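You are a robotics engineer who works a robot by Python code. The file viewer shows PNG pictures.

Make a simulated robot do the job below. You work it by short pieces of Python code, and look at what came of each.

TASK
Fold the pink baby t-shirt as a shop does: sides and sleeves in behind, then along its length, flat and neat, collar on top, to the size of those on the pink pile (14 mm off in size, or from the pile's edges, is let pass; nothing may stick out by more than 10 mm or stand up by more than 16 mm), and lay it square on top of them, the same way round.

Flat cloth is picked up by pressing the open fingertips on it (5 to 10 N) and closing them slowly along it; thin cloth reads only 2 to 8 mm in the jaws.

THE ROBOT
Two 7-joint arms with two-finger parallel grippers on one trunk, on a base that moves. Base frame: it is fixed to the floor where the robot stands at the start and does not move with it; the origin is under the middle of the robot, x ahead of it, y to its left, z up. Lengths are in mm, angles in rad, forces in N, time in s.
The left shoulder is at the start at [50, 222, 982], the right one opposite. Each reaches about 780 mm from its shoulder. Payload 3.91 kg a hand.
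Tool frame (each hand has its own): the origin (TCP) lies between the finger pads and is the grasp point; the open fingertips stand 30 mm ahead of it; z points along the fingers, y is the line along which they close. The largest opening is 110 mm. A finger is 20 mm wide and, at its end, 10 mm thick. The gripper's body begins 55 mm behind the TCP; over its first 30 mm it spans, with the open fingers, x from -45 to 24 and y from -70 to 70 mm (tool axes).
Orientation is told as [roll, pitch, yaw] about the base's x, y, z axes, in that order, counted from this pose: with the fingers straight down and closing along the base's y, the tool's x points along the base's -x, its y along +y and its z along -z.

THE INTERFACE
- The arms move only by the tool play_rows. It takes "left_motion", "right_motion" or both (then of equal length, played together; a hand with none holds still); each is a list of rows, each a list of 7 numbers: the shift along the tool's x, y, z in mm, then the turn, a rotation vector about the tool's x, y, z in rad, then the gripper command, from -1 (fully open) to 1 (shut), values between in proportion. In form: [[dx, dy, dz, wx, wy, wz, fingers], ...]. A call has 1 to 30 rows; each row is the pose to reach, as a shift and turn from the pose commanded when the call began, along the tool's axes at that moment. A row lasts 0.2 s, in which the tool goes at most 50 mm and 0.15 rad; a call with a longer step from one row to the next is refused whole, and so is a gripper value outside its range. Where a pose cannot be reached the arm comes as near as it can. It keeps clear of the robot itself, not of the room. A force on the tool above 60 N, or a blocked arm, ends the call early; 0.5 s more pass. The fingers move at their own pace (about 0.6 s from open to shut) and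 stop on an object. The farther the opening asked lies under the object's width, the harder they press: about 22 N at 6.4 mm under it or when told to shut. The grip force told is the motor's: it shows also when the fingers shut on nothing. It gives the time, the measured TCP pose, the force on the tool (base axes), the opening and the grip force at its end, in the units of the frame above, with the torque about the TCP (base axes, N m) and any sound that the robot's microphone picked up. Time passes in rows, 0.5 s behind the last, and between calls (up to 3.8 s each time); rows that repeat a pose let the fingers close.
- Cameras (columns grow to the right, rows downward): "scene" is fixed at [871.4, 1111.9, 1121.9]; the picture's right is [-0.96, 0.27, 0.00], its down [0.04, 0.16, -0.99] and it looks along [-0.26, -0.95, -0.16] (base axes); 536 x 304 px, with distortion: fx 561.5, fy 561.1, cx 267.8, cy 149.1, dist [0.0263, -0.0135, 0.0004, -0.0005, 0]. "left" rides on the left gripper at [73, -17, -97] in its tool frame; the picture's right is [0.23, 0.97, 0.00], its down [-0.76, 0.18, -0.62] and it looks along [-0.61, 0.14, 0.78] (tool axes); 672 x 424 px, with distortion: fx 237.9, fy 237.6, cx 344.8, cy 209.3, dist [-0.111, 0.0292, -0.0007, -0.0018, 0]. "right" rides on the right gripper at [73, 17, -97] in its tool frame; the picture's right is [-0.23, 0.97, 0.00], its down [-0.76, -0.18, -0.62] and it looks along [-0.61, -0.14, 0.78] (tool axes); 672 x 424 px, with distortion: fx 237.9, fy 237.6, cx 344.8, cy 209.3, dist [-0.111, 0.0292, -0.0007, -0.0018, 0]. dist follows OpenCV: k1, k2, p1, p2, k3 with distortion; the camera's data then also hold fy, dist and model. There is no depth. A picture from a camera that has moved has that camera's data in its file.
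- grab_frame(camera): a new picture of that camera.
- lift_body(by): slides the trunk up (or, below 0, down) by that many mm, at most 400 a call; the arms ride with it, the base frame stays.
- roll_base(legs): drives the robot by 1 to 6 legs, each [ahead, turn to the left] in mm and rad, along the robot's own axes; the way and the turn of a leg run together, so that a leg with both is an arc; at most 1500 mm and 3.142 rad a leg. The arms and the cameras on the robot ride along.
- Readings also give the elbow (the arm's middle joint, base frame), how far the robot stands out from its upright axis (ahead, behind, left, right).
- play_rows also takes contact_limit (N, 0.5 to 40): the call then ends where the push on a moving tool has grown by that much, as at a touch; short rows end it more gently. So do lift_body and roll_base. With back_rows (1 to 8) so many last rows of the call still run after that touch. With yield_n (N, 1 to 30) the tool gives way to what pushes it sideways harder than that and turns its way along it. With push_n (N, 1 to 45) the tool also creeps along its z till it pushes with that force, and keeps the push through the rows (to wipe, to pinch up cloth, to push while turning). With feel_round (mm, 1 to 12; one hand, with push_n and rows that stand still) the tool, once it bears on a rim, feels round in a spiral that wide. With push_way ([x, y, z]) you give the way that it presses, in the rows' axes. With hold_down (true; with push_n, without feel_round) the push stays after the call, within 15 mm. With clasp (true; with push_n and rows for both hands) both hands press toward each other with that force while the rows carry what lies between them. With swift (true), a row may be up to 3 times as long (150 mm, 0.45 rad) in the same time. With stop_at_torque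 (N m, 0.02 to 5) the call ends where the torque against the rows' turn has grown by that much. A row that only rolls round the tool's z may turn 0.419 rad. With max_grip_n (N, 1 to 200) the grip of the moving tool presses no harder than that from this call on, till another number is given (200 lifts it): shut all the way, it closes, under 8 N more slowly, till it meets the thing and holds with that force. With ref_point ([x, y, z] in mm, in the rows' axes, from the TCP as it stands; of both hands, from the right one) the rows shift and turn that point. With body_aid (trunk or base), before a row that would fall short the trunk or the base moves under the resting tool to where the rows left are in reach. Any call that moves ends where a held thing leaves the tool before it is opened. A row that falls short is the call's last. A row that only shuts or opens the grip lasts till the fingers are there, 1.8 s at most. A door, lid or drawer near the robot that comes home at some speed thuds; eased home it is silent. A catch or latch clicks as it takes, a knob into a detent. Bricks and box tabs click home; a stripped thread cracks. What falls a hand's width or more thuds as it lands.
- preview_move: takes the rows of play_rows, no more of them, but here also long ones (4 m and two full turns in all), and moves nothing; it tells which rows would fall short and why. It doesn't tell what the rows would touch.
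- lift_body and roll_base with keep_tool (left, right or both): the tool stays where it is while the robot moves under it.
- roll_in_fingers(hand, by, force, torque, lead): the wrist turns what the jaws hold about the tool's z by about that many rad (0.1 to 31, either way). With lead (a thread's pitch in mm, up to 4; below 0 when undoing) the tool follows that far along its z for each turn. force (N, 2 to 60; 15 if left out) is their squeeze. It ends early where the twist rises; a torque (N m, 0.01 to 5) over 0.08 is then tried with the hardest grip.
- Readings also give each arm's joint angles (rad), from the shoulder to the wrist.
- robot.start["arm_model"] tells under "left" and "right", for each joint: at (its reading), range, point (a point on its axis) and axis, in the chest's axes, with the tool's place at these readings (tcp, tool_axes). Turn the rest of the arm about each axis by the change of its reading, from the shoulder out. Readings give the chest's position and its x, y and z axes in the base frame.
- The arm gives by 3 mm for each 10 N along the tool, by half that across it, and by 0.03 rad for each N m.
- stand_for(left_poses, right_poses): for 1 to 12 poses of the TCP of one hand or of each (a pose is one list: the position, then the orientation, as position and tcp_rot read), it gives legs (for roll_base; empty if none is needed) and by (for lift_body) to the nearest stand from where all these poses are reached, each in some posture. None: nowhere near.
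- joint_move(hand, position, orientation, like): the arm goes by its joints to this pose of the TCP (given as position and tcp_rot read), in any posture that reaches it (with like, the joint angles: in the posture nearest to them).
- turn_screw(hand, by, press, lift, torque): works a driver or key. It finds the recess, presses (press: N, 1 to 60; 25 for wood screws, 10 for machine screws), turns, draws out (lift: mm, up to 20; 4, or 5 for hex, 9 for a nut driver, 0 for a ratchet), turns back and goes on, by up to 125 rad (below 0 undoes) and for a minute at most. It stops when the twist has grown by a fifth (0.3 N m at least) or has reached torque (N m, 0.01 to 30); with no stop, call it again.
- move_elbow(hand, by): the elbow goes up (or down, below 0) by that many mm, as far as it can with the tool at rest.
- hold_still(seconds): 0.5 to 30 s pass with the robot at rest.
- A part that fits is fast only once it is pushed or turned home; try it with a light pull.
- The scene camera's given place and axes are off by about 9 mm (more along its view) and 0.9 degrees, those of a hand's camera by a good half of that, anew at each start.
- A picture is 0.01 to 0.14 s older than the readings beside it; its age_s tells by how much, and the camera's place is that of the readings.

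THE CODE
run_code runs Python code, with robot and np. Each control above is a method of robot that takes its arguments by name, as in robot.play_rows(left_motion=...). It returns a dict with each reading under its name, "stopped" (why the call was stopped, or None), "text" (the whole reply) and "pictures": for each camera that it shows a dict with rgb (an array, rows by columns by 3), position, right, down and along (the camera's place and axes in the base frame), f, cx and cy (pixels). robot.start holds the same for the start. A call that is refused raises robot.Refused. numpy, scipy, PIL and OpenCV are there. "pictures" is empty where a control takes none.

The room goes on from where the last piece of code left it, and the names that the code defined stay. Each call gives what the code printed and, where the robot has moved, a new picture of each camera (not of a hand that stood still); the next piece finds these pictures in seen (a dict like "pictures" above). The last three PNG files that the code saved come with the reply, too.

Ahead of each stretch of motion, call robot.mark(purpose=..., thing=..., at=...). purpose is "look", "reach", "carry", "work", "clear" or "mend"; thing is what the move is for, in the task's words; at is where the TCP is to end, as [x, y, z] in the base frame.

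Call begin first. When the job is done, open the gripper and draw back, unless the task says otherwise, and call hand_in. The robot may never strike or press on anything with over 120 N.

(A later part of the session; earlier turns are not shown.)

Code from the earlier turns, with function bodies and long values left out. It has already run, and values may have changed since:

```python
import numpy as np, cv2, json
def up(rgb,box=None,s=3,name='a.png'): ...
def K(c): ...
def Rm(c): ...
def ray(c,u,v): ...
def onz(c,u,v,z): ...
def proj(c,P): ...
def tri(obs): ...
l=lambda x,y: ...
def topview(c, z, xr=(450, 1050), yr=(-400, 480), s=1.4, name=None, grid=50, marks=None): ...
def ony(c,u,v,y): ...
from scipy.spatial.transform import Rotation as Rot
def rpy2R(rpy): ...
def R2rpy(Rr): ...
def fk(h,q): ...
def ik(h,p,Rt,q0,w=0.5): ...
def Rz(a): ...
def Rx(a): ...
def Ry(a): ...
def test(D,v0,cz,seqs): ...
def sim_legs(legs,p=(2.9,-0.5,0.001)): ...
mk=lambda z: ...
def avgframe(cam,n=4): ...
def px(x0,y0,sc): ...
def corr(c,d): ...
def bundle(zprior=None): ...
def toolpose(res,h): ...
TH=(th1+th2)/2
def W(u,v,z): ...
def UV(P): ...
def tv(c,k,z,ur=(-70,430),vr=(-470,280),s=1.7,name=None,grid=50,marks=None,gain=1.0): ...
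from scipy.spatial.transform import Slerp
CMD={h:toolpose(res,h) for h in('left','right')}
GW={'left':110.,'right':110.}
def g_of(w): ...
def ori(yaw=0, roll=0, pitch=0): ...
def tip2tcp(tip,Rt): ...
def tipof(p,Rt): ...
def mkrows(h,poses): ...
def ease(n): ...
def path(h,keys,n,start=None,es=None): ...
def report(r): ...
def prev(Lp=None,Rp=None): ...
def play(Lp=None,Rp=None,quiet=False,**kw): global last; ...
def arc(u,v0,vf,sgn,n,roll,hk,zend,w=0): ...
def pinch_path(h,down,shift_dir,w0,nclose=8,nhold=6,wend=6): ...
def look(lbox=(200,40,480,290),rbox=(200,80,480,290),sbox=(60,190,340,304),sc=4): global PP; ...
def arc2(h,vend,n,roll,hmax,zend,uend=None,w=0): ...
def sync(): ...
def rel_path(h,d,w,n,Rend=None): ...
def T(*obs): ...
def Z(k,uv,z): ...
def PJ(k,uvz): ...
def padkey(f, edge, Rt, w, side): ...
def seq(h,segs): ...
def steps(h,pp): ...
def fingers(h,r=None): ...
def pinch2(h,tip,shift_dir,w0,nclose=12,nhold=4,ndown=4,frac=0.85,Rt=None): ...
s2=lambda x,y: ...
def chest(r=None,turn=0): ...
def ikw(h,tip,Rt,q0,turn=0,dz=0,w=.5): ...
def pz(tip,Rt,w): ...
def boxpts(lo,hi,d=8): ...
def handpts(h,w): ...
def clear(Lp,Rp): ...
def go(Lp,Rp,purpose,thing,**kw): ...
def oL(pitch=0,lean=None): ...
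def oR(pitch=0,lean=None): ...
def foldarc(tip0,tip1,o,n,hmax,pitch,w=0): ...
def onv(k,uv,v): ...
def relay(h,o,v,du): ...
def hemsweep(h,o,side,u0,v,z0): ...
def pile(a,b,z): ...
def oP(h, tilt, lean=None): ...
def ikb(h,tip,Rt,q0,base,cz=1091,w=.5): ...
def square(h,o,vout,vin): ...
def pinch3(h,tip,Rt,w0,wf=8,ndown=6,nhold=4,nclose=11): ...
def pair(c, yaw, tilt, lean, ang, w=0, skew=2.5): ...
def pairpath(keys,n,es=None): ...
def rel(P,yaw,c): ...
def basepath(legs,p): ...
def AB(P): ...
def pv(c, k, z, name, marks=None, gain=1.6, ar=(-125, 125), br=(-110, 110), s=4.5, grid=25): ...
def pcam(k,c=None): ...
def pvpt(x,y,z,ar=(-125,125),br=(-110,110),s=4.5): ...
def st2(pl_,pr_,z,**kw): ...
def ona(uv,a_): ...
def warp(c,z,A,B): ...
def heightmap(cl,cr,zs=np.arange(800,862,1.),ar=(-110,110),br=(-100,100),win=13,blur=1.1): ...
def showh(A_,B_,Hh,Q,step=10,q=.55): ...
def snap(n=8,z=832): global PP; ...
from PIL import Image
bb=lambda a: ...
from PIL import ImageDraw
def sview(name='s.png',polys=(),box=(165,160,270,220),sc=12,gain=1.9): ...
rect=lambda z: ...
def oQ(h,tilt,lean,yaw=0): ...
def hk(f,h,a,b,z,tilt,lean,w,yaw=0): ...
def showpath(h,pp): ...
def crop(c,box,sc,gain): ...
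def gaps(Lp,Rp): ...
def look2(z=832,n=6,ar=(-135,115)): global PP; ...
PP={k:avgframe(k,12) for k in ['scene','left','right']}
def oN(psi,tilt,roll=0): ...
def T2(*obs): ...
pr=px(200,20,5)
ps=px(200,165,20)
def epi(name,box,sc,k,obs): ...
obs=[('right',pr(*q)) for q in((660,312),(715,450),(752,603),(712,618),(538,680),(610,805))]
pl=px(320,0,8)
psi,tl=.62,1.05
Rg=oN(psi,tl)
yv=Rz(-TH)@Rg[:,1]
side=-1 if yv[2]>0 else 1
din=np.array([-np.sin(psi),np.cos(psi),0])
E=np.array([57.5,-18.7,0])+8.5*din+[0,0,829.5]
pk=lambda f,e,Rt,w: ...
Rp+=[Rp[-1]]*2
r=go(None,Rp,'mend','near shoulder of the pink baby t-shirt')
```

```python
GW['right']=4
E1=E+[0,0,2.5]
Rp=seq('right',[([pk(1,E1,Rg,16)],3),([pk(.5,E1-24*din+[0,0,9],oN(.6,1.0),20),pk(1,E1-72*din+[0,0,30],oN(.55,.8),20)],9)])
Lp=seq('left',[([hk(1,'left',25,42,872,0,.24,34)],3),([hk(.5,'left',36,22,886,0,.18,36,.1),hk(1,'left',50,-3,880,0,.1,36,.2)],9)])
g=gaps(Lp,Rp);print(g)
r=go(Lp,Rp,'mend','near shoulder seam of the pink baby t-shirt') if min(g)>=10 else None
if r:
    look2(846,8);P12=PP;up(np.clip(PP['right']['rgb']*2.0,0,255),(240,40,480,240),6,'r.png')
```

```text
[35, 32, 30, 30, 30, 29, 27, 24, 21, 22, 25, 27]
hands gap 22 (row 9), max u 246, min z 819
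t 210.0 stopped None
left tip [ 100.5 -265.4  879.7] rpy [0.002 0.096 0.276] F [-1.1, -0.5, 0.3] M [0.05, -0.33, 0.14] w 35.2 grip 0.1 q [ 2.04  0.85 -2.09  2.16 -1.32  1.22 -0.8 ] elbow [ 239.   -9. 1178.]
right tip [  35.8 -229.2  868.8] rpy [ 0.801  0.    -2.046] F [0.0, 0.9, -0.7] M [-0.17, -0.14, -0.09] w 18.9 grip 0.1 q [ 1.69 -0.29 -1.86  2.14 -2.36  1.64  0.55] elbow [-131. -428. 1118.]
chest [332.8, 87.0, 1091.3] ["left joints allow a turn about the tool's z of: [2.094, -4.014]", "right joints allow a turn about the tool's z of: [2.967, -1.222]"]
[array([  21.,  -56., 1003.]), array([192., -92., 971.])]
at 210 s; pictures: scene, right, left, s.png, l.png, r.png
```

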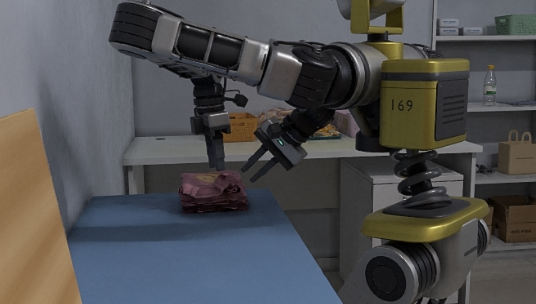

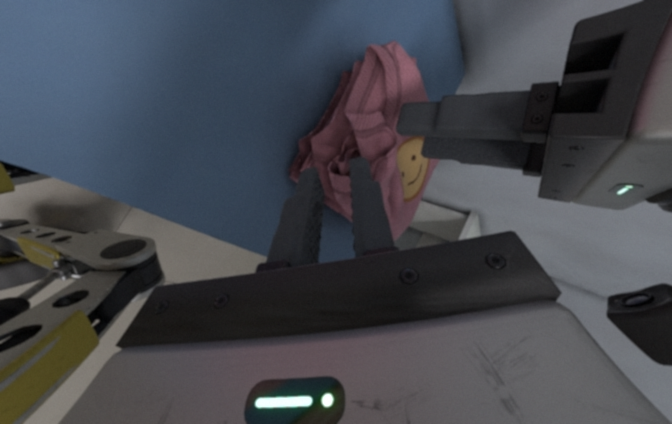

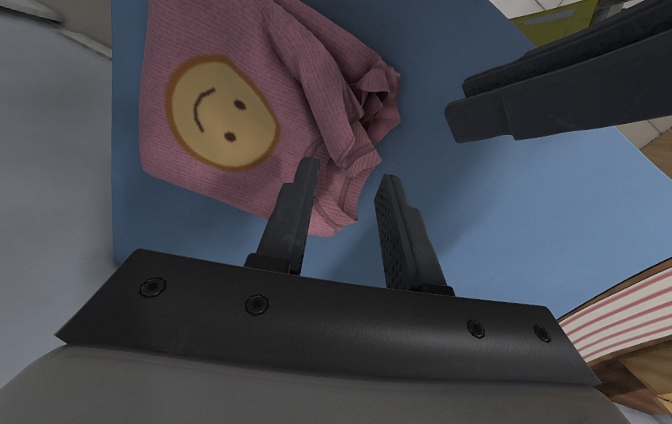

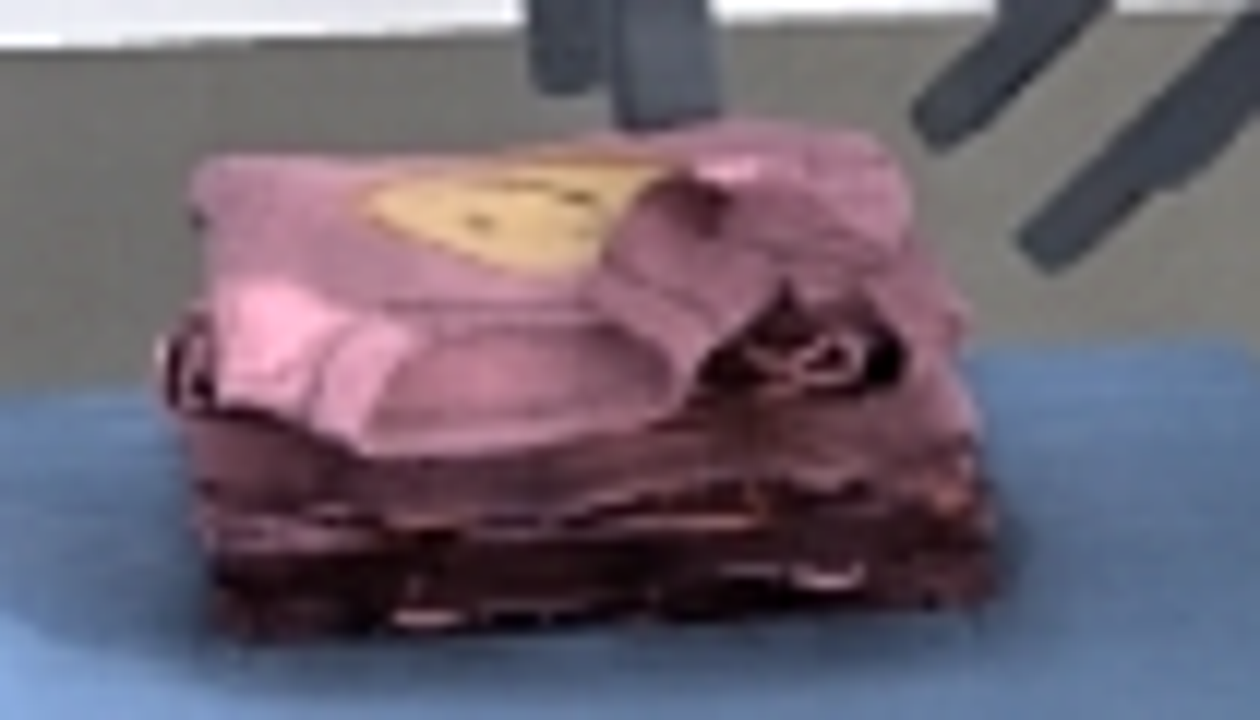

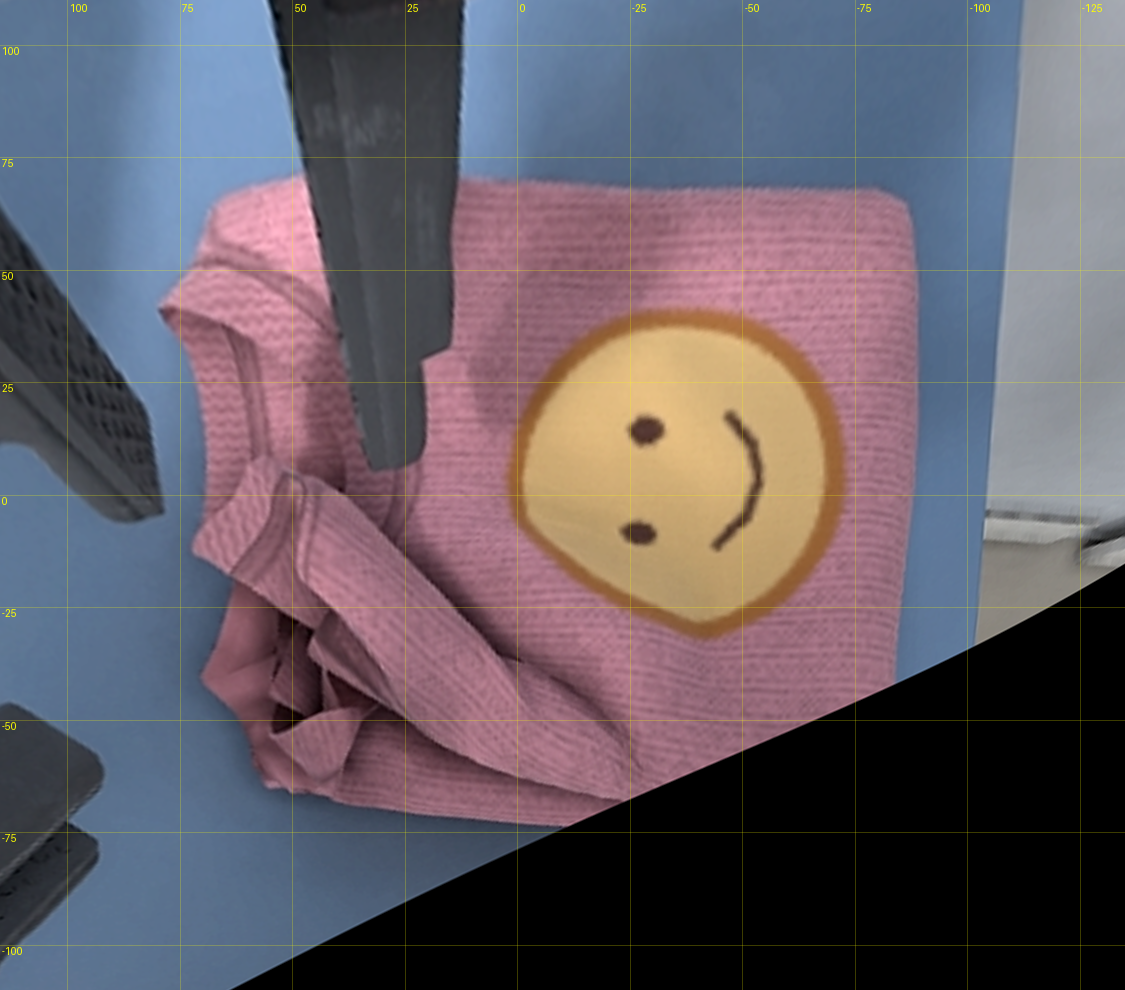

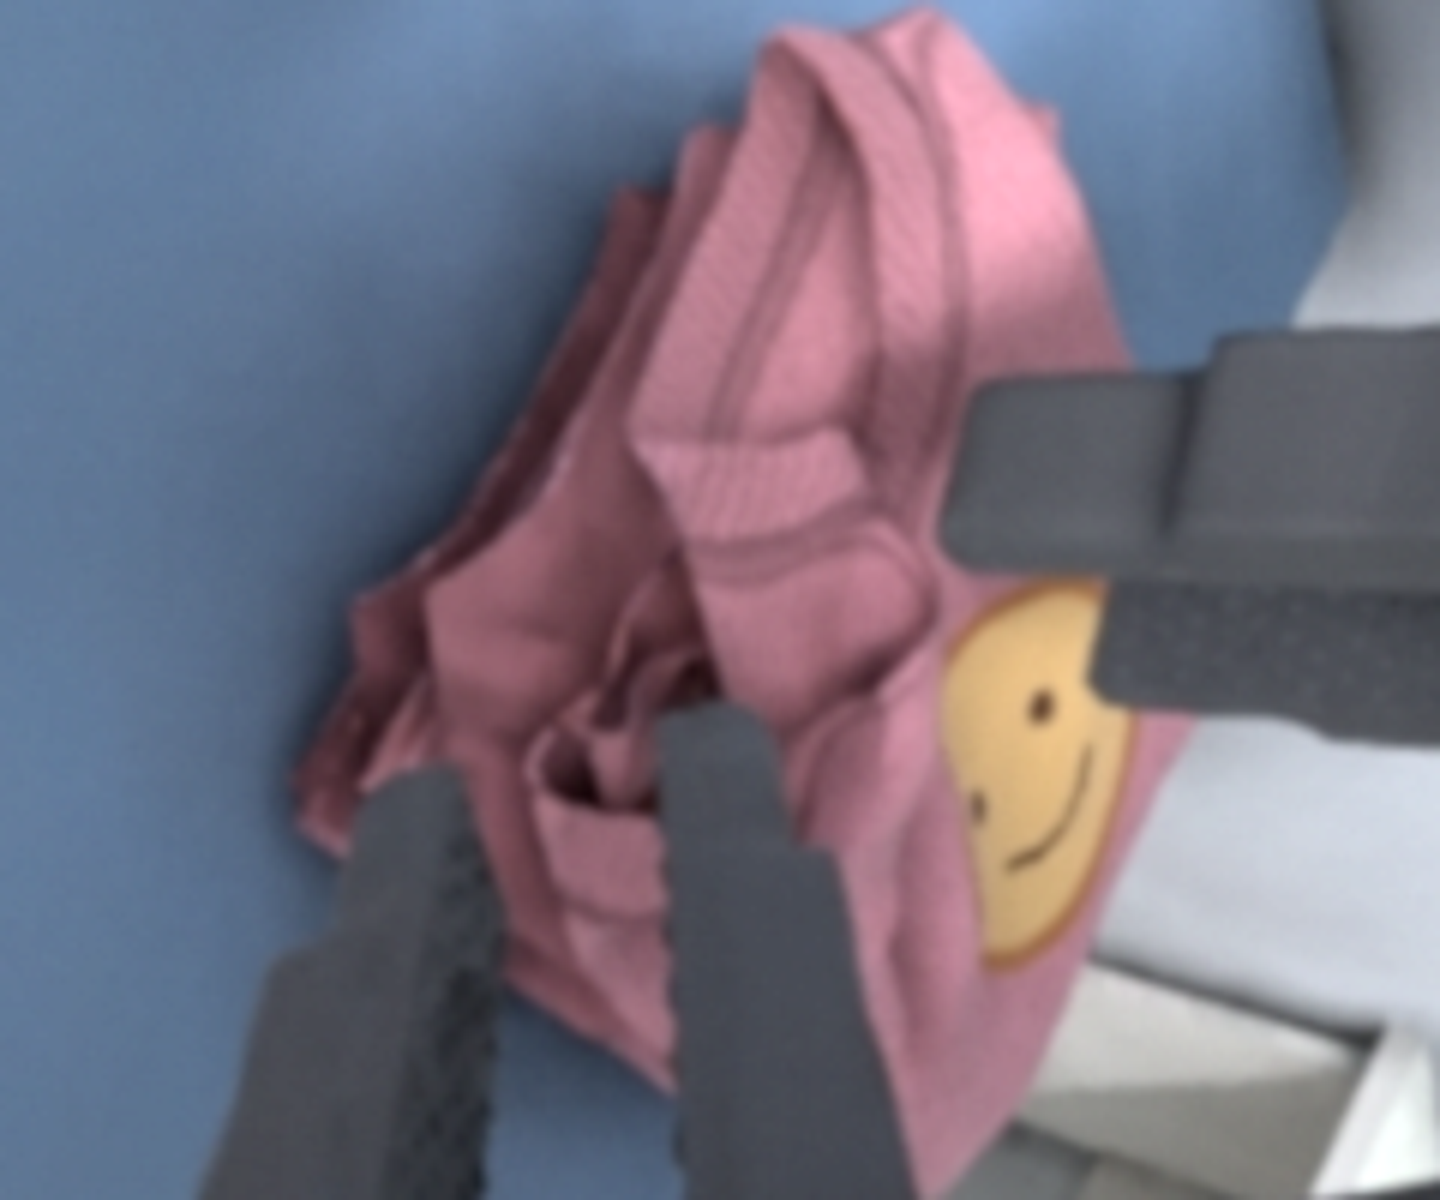

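```python
up(np.clip(PP['left']['rgb']*2.5,0,255),(280,50,420,190),8,'l.png')
pr=px(240,40,6)
epi('l.png',(280,50),8,'left',[('right',pr(*q)) for q in((630,437),(843,430),(880,522),(936,600),(880,690))])
sview(gain=2.6,box=(200,165,262,210),sc=20)
```

```text
at 210 s; pictures: l.png, s.png
```

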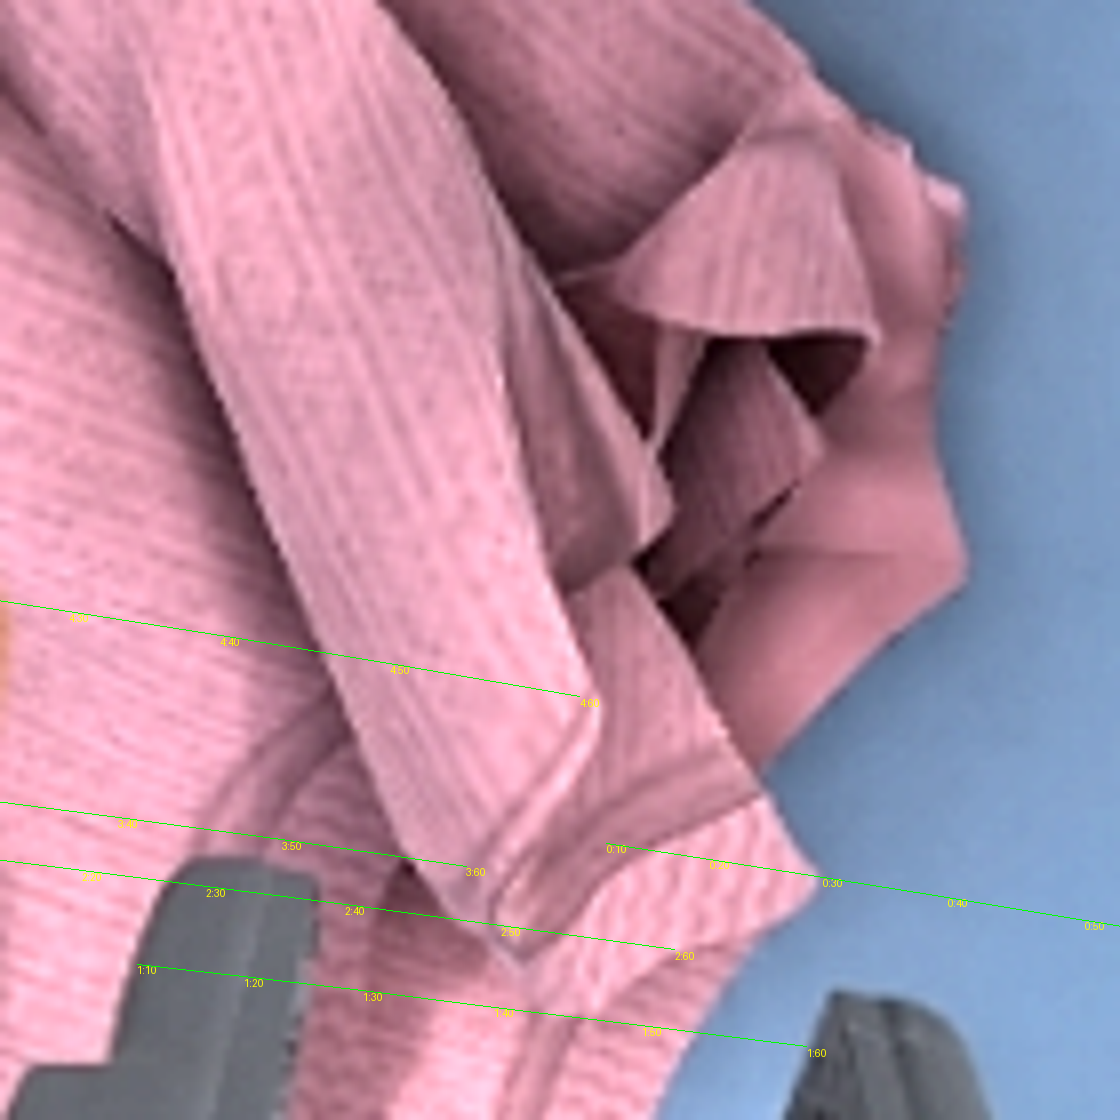

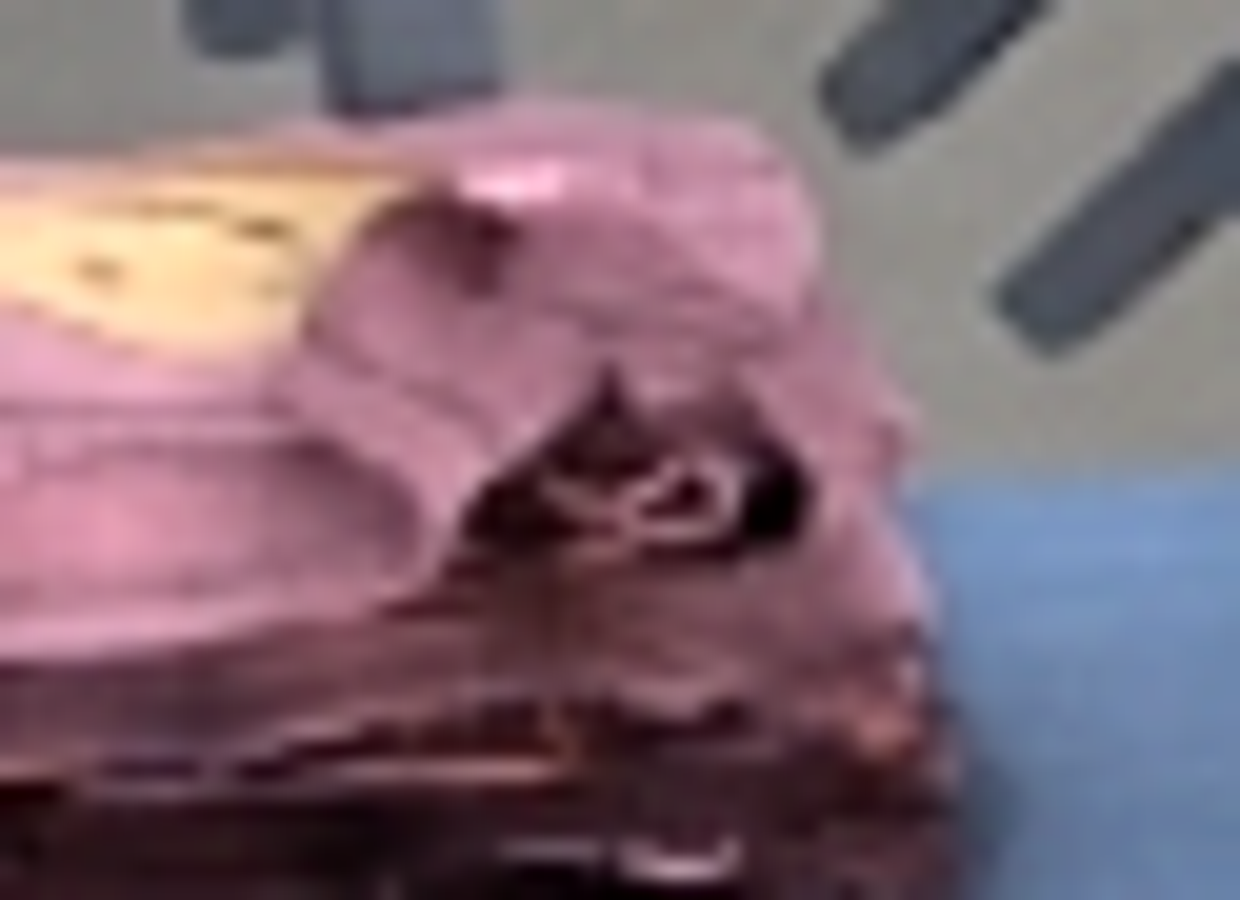

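```python
pl=px(280,50,8)
for nm,l_,s_,r_ in (('back fold',(815,885),(435,575),(630,437)),('collar pt',(580,1012),(275,400),(843,430)),('seam stitch',(497,925),(305,330),(885,527)),('corner',(598,712),(450,195),(880,690)),('sleeve fold',(670,522),(635,390),None)):
    print(nm,T2(('left',pl(*l_)),('scene',ps(*s_))),T2(('left',pl(*l_)),('right',pr(*r_))) if r_ else '')
def Zp(k,uv,z):
    c=pcam(k);dv=ray(c,*uv);o=c['position'];P=o+dv*(z-o[2])/dv[2];return np.round([P[1],P[0],P[2]],1)
for q,z in(((545,810),857),((400,860),848),((330,640),855),((480,330),850),((560,590),845),((250,450),852)): print(q,Zp('left',pl(*q),z))
```

```text
back fold ([78.6, -6.6, 826.3], [[-0.1, 0.1], [0.1, 0.0]]) ([77.3, -8.1, 829.6], [[0.1, -0.6], [0.3, -0.5]])
collar pt ([59.4, 8.5, 843.1], [[-0.0, 0.0], [0.0, 0.0]]) ([58.8, 7.6, 845.8], [[-0.0, 0.3], [-0.2, 0.3]])
seam stitch ([47.9, 2.7, 848.2], [[-0.6, 0.9], [0.3, 0.1]]) ([47.5, 0.8, 850.9], [[0.0, -0.1], [0.1, -0.1]])
corner ([45.0, -17.9, 861.5], [[-3.6, 5.5], [1.7, 0.3]]) ([45.4, -22.2, 861.1], [[0.1, -0.8], [0.3, -0.5]])
sleeve fold ([47.9, -33.8, 839.0], [[0.4, -0.6], [-0.2, -0.0]]) 
(545, 810) [ 45.9 -11.9 857. ]
(400, 860) [ 38.1   0.  848. ]
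(330, 640) [ 25.4 -16.8 855. ]
(480, 330) [ 27.  -41.4 850. ]
(560, 590) [ 41.2 -25.6 845. ]
(250, 450) [ 14.7 -26.8 852. ]
at 210 s; pictures: none, as the robot has not moved
```

```python
Rg=oQ('left',-.45,.28,.1);E=np.array([42.5,-14.5,844.5])
pkl=lambda f,e,Rt,w: padkey(f,pile(*e),Rt,w,1)
Lp=seq('left',[([pkl(.55,E+[13,5,24],oQ('left',-.38,.26,.11),19),pkl(1,E,Rg,17)],14)])
for i in range(1,7):
    w=17*(1-i/6);k=pkl(1,E,Rg,max(w,5));Lp.append((tip2tcp(k[1],Rg),Rg,w))
Lp+=[Lp[-1]]*3
Rend=oQ('right',.1,.3,0)
Rp=seq('right',[([(.35,pile(55,-128,890),Slerp([0,1],Rot.from_matrix([CMD['right'][1],Rend]))(.3).as_matrix(),24),(.7,pile(-15,-118,895),Slerp([0,1],Rot.from_matrix([CMD['right'][1],Rend]))(.7).as_matrix(),30),(1,pile(-62,-80,885),Rend,36)],len(Lp))])
g=gaps(Lp,Rp);print(g);showpath('L',Lp[4:15:3]+Lp[-1:])
def carry(start):
    return path('left',[hk(.4,'left',46,-28,858,-.45,.22,0,.24),hk(.8,'left',57,-47,850,-.45,.12,0,.4),hk(1,'left',59,-51,839,-.45,.08,0,.42)],12,start=start)
Cp=carry((tipof(*Lp[-1][:2]),Lp[-1][1],0))
print(gaps(Cp,[Rp[-1]]*len(Cp)))
t=robot.preview_move(left_motion=mkrows('left',Lp[:14]+Cp),right_motion=mkrows('right',Rp+[Rp[-1]]*3))['text'];print(t)
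```

```text
[29, 32, 39, 48, 47, 43, 47, 46, 37, 33, 29, 28, 29, 35, 52, 67, 63, 62, 63, 65, 68, 71, 71]
L w 27 a 61..73 b -19..2 z 871 | a 25..37 b -14..7 z 878
L w 19 a 55..64 b -21..-0 z 861 | a 28..37 b -18..2 z 872
L w 18 a 47..56 b -24..-3 z 846 | a 22..31 b -21..-1 z 857
L w 17 a 42..52 b -25..-5 z 838 | a 18..28 b -23..-2 z 849
L w 0 a 40..50 b -25..-5 z 839 | a 31..40 b -24..-4 z 843
[71, 70, 69, 67, 66, 64, 62, 60, 58, 56, 55, 54]
left hand would fall short: row 20, 21, 22, 23, 24, 25, 26 (row 20: joint 4 at its end (1 is at the shoulder); short by 4.0 mm and 0.017 rad; the last pose is in reach with the trunk moved by -200.0 mm; with body_aid the robot looks for a place from which the rows are in reach)
right hand would fall short: row 3, 4, 5, 6, 7, 8 (row 3: the arm would meet the robot's body; short by 6.0 mm and 0.017 rad; another posture of the arm reaches the last pose; with body_aid the robot looks for a place from which the rows are in reach)
at 210 s; pictures: scene
```

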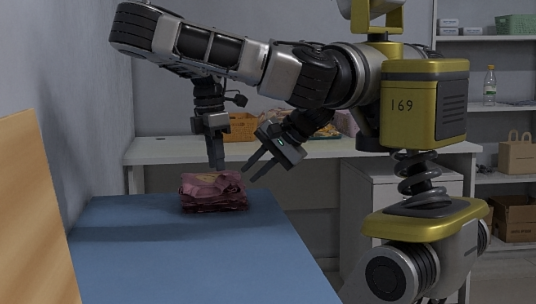

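```python
R0_=CMD['right'][1];sl=Slerp([0,1],Rot.from_matrix([R0_,Rend]))
Rp=seq('right',[([(.3,pile(50,-88,885),sl(.28).as_matrix(),24),(.65,pile(-15,-100,893),sl(.66).as_matrix(),30),(1,pile(-62,-80,885),Rend,36)],18)])
Lp=seq('left',[([hk(1,'left',52,4,884,-.06,.16,32,.18)],4),([pkl(.55,E+[12,5,24],oQ('left',-.33,.28,.11),19),pkl(1,E,Rg,17)],12)])
for i in range(1,7):
    w=17*(1-i/6);k=pkl(1,E,Rg,max(w,5));Lp.append((tip2tcp(k[1],Rg),Rg,w))
Lp+=[Lp[-1]]*3;Rp+=[Rp[-1]]*(len(Lp)-len(Rp))
print(gaps(Lp,Rp))
for tl,ln in((-.4,.3),(-.3,.3),(-.25,.2),(-.15,.2),(-.3,.4)):
    Cp=path('left',[hk(.4,'left',46,-28,858,(-.45+tl)/2,.28,0,.24),hk(.8,'left',57,-47,850,tl,ln,0,.4),hk(1,'left',59,-51,839,tl,ln,0,.42)],12,start=(tipof(*Lp[-1][:2]),Lp[-1][1],0))
    print(tl,ln,robot.preview_move(left_motion=mkrows('left',Lp[:16]+Cp),right_motion=mkrows('right',Rp+[Rp[-1]]*3))['text'][:420])
```

```text
[29, 33, 39, 46, 42, 31, 31, 2, 2, 3, 25, 52, 59, 57, 59, 62, 67, 69, 70, 71, 71, 71, 71, 71, 71]
-0.4 0.3 left hand would fall short: row 24, 25, 26, 27, 28 (row 24: joint 4 at its end (1 is at the shoulder); short by 8.0 mm and 0.052 rad; the last pose is in reach with the trunk moved by 50.0 mm; with body_aid the robot looks for a place from which the rows are in reach)
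-0.3 0.3 every row is in reach
-0.25 0.2 every row is in reach
-0.15 0.2 every row is in reach
-0.3 0.4 every row is in reach
at 210 s; pictures: scene
```

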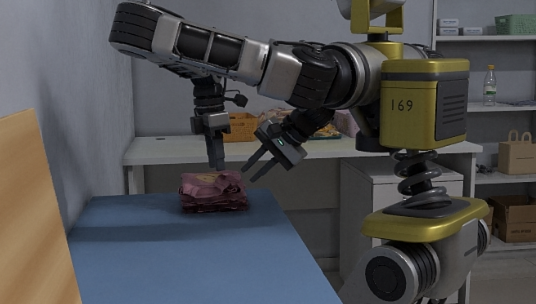

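```python
best=[]
for f1,f2 in((.28,.66),(.15,.45),(.1,.35),(.2,.55)):
  for b1,b2 in((-88,-100),(-95,-118),(-100,-130)):
    R_=seq('right',[([(.3,pile(45,b1,885),sl(f1).as_matrix(),24),(.62,pile(-25,b2,890),sl(f2).as_matrix(),30),(1,pile(-62,-84,885),Rend,36)],21)]);R_+=[R_[-1]]*(len(Lp)-len(R_))
    st=max(Rot.from_matrix(a[1].T@b[1]).magnitude() for a,b in zip(R_,R_[1:]))
    best.append((min(gaps(Lp,R_)),round(st,3),f1,f2,b1,b2,R_))
best.sort(key=lambda x:-x[0]);print([b[:6] for b in best])
r=None
for b in best:
    if b[0]>=15 and b[1]<.148 and robot.preview_move(left_motion=mkrows('left',Lp),right_motion=mkrows('right',b[6]))['text'].startswith('every row'):
        Rp=b[6];print('chosen',b[:6]);r=go(Lp,Rp,'mend','near shoulder seam of the pink baby t-shirt');break
if r: look2(842,8)
```

```text
[(29, 0.144, 0.1, 0.35, -100, -130), (26, 0.121, 0.15, 0.45, -100, -130), (21, 0.144, 0.1, 0.35, -95, -118), (17, 0.103, 0.2, 0.55, -100, -130), (16, 0.121, 0.15, 0.45, -95, -118), (11, 0.103, 0.2, 0.55, -95, -118), (9, 0.109, 0.28, 0.66, -100, -130), (8, 0.144, 0.1, 0.35, -88, -100), (4, 0.109, 0.28, 0.66, -95, -118), (3, 0.103, 0.2, 0.55, -88, -100), (2, 0.109, 0.28, 0.66, -88, -100), (2, 0.121, 0.15, 0.45, -88, -100)]
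chosen (29, 0.144, 0.1, 0.35, -100, -130)
hands gap 29 (row 1), max u 191, min z 835
t 215.4 stopped None
left tip [  89.5 -276.2  845.6] rpy [-0.466  0.25   0.053] F [-0.8, -1.2, 0.1] M [0.0, -0.3, 0.15] w 3.0 grip 17.8 q [ 1.86  1.19 -2.13  2.37 -1.76  0.77 -0.95] elbow [ 242.   80. 1118.]
right tip [  27.6 -383.3  884.9] rpy [-0.105  0.297 -3.093] F [-0.8, 0.8, -0.3] M [0.05, -0.11, -0.03] w 33.9 grip 0.1 q [ 1.52  0.39 -1.52  1.89 -1.67  1.31  0.55] elbow [-282. -559. 1081.]
chest [332.8, 87.0, 1093.1] ["left joints allow a turn about the tool's z of: [2.094, -4.014]", "right joints allow a turn about the tool's z of: [2.443, -3.491]"]
[array([ 78., -53., 971.]), array([ -96.,  -52., 1024.])]
at 226 s; pictures: scene, right, left, s.png, l.png, r.png
```

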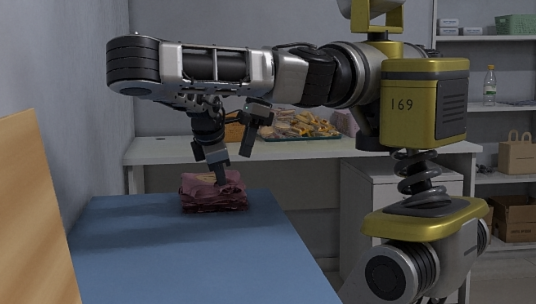

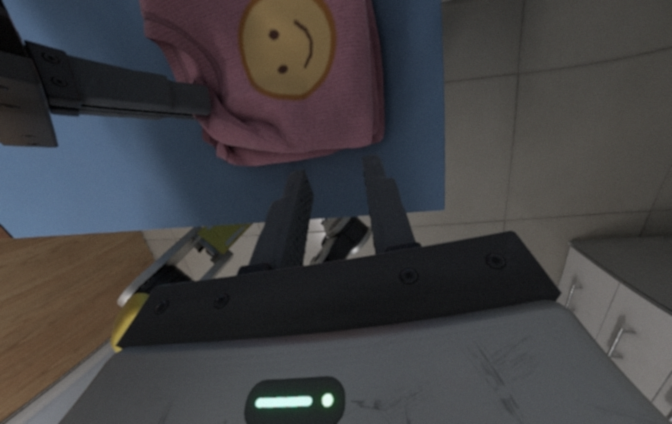

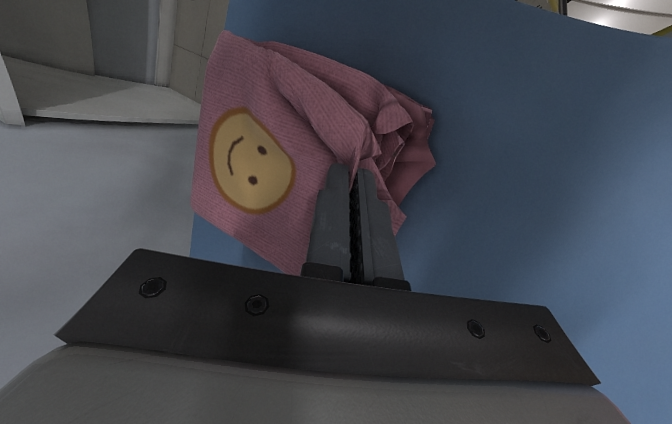

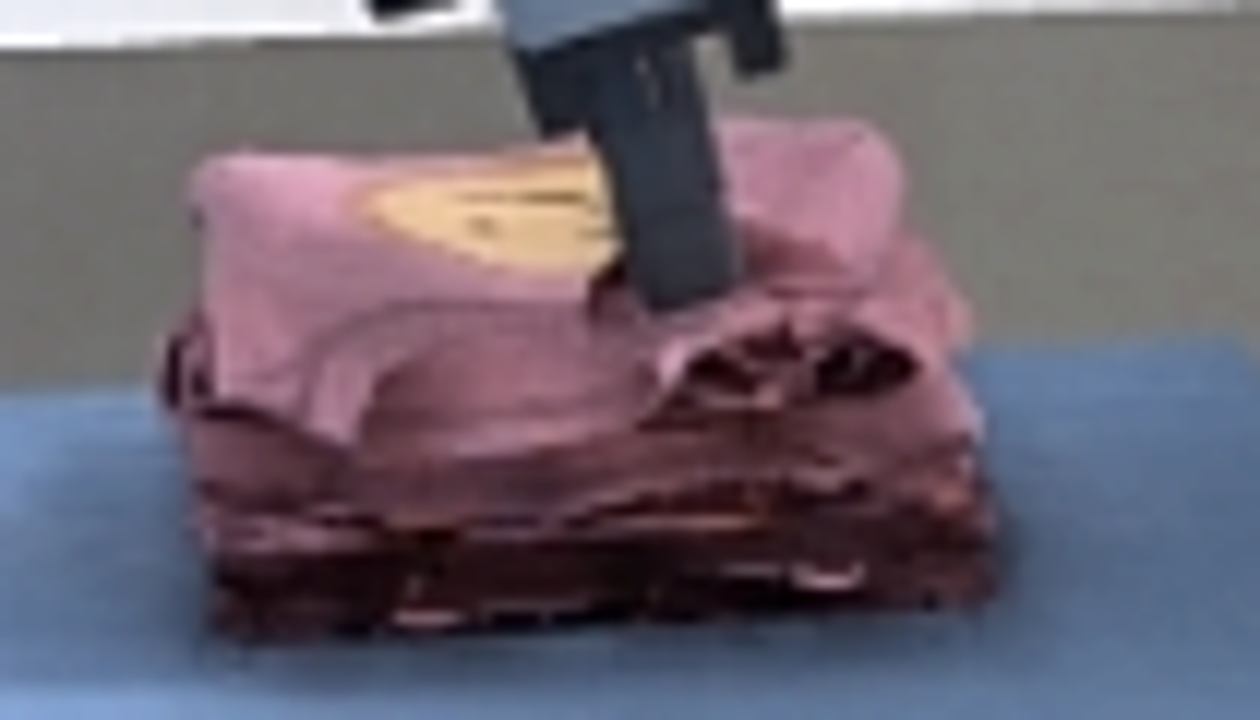

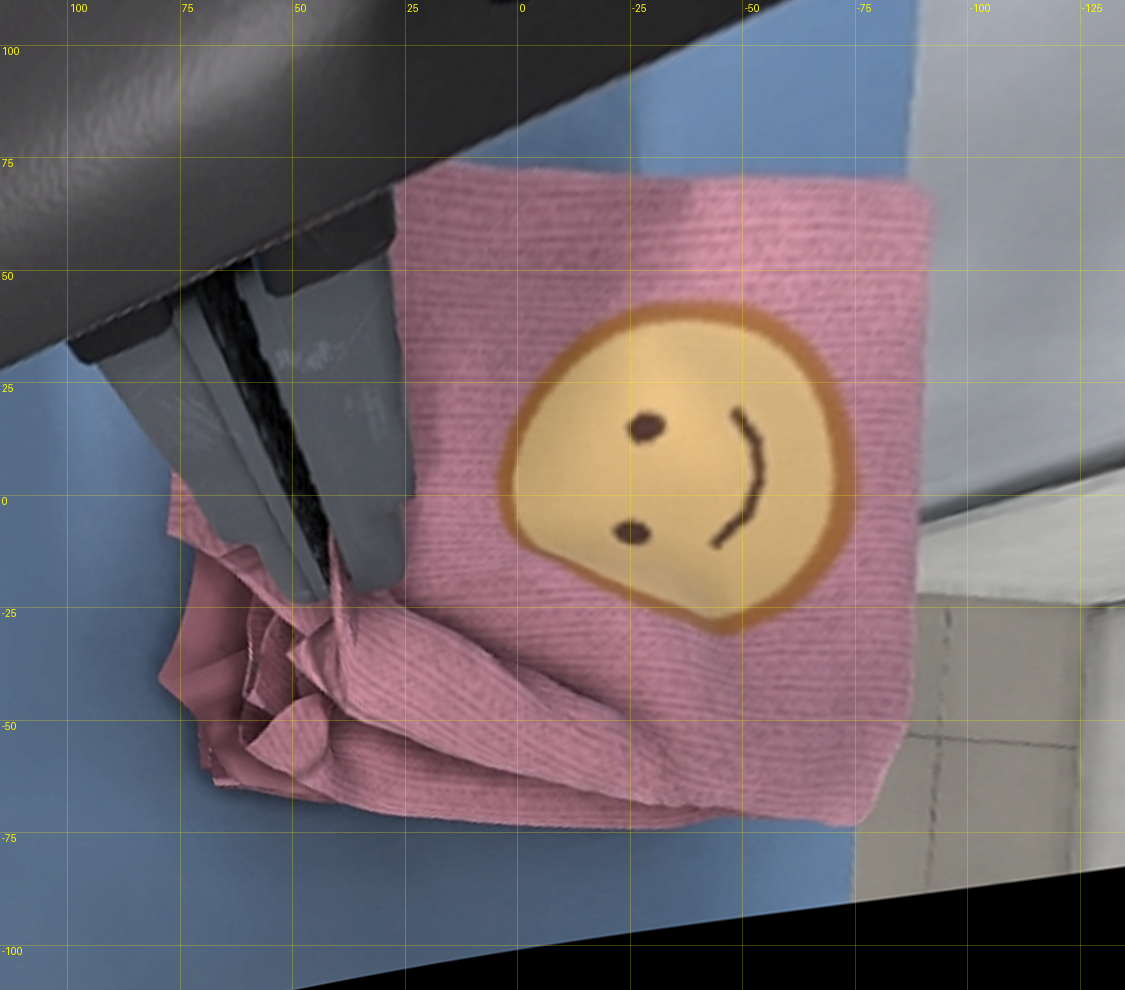

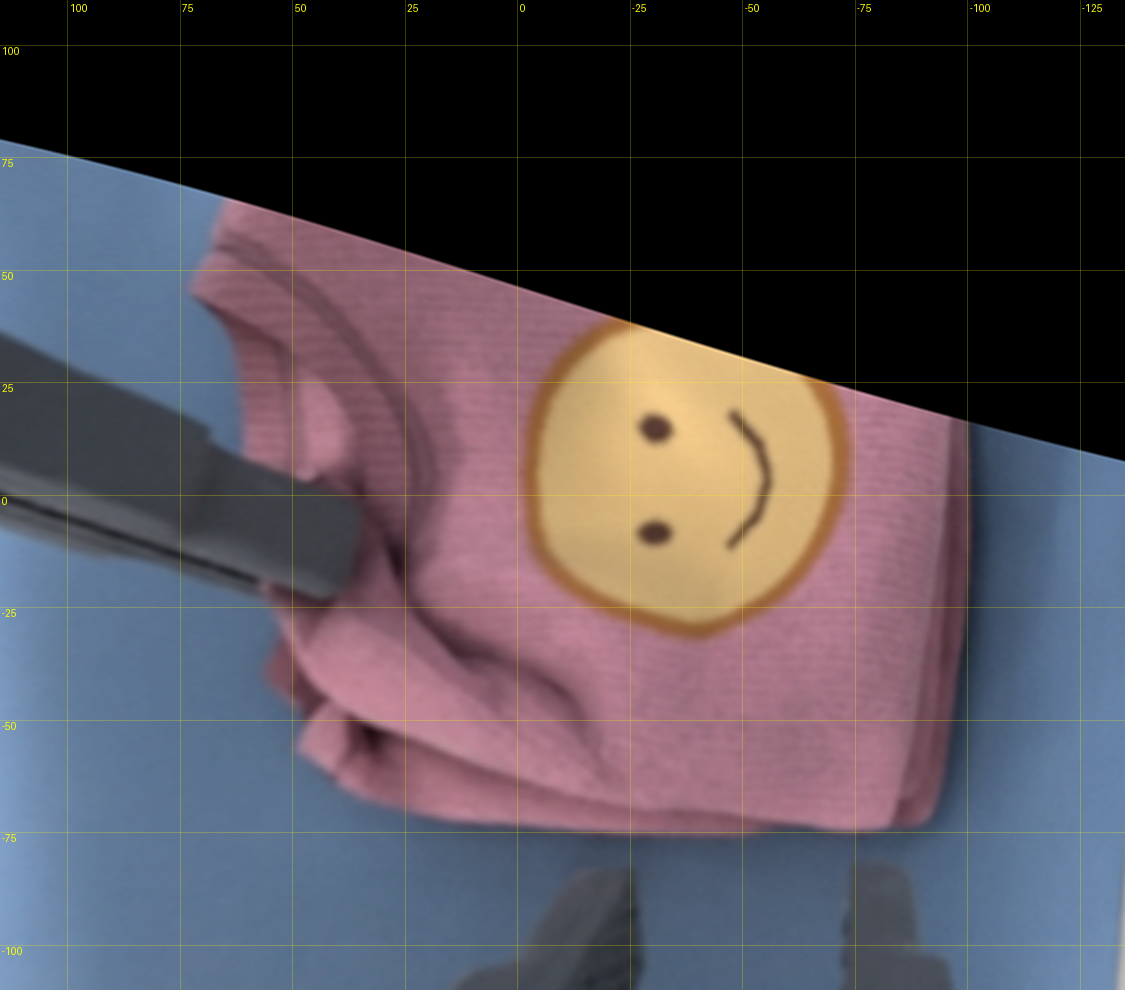

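```python
Cp=path('left',[hk(.4,'left',46,-29,860,-.38,.28,0,.24),hk(.8,'left',57,-49,853,-.28,.24,0,.38),hk(1,'left',59,-53,841,-.28,.2,0,.4)],14)
print(gaps(Cp,[CMD['right']+(36,)]*len(Cp)))
r=go(Cp,None,'mend','near shoulder of the pink baby t-shirt, laid back')
if r: look2(836,8)
```

```text
[72, 71, 69, 67, 64, 61, 57, 54, 51, 47, 47, 46, 45, 44]
hands gap 45 (row 14), max u 181, min z 835
t 228.9 stopped None
left tip [  49.7 -260.8  840.7] rpy [-0.29  0.19  0.42] F [1.7, -0.3, 1.1] M [-0.03, -0.15, 0.01] w 3.0 grip 18.3 q [ 1.88  0.96 -2.1   2.5  -1.94  1.01 -0.19] elbow [ 249.   13. 1137.]
right tip [  27.6 -383.3  884.9] rpy [-0.105  0.297 -3.093] F [0.4, 1.0, -1.3] M [0.06, -0.08, -0.02] w 33.9 grip 0.1 q [ 1.53  0.39 -1.51  1.89 -1.66  1.32  0.55] elbow [-282. -559. 1079.]
chest [332.8, 87.0, 1090.2] ["left joints allow a turn about the tool's z of: [2.967, -3.316]"]
[array([  58., -102.,  969.]), array([ -96.,  -52., 1024.])]
at 229 s; pictures: scene, left, s.png, l.png, r.png
```

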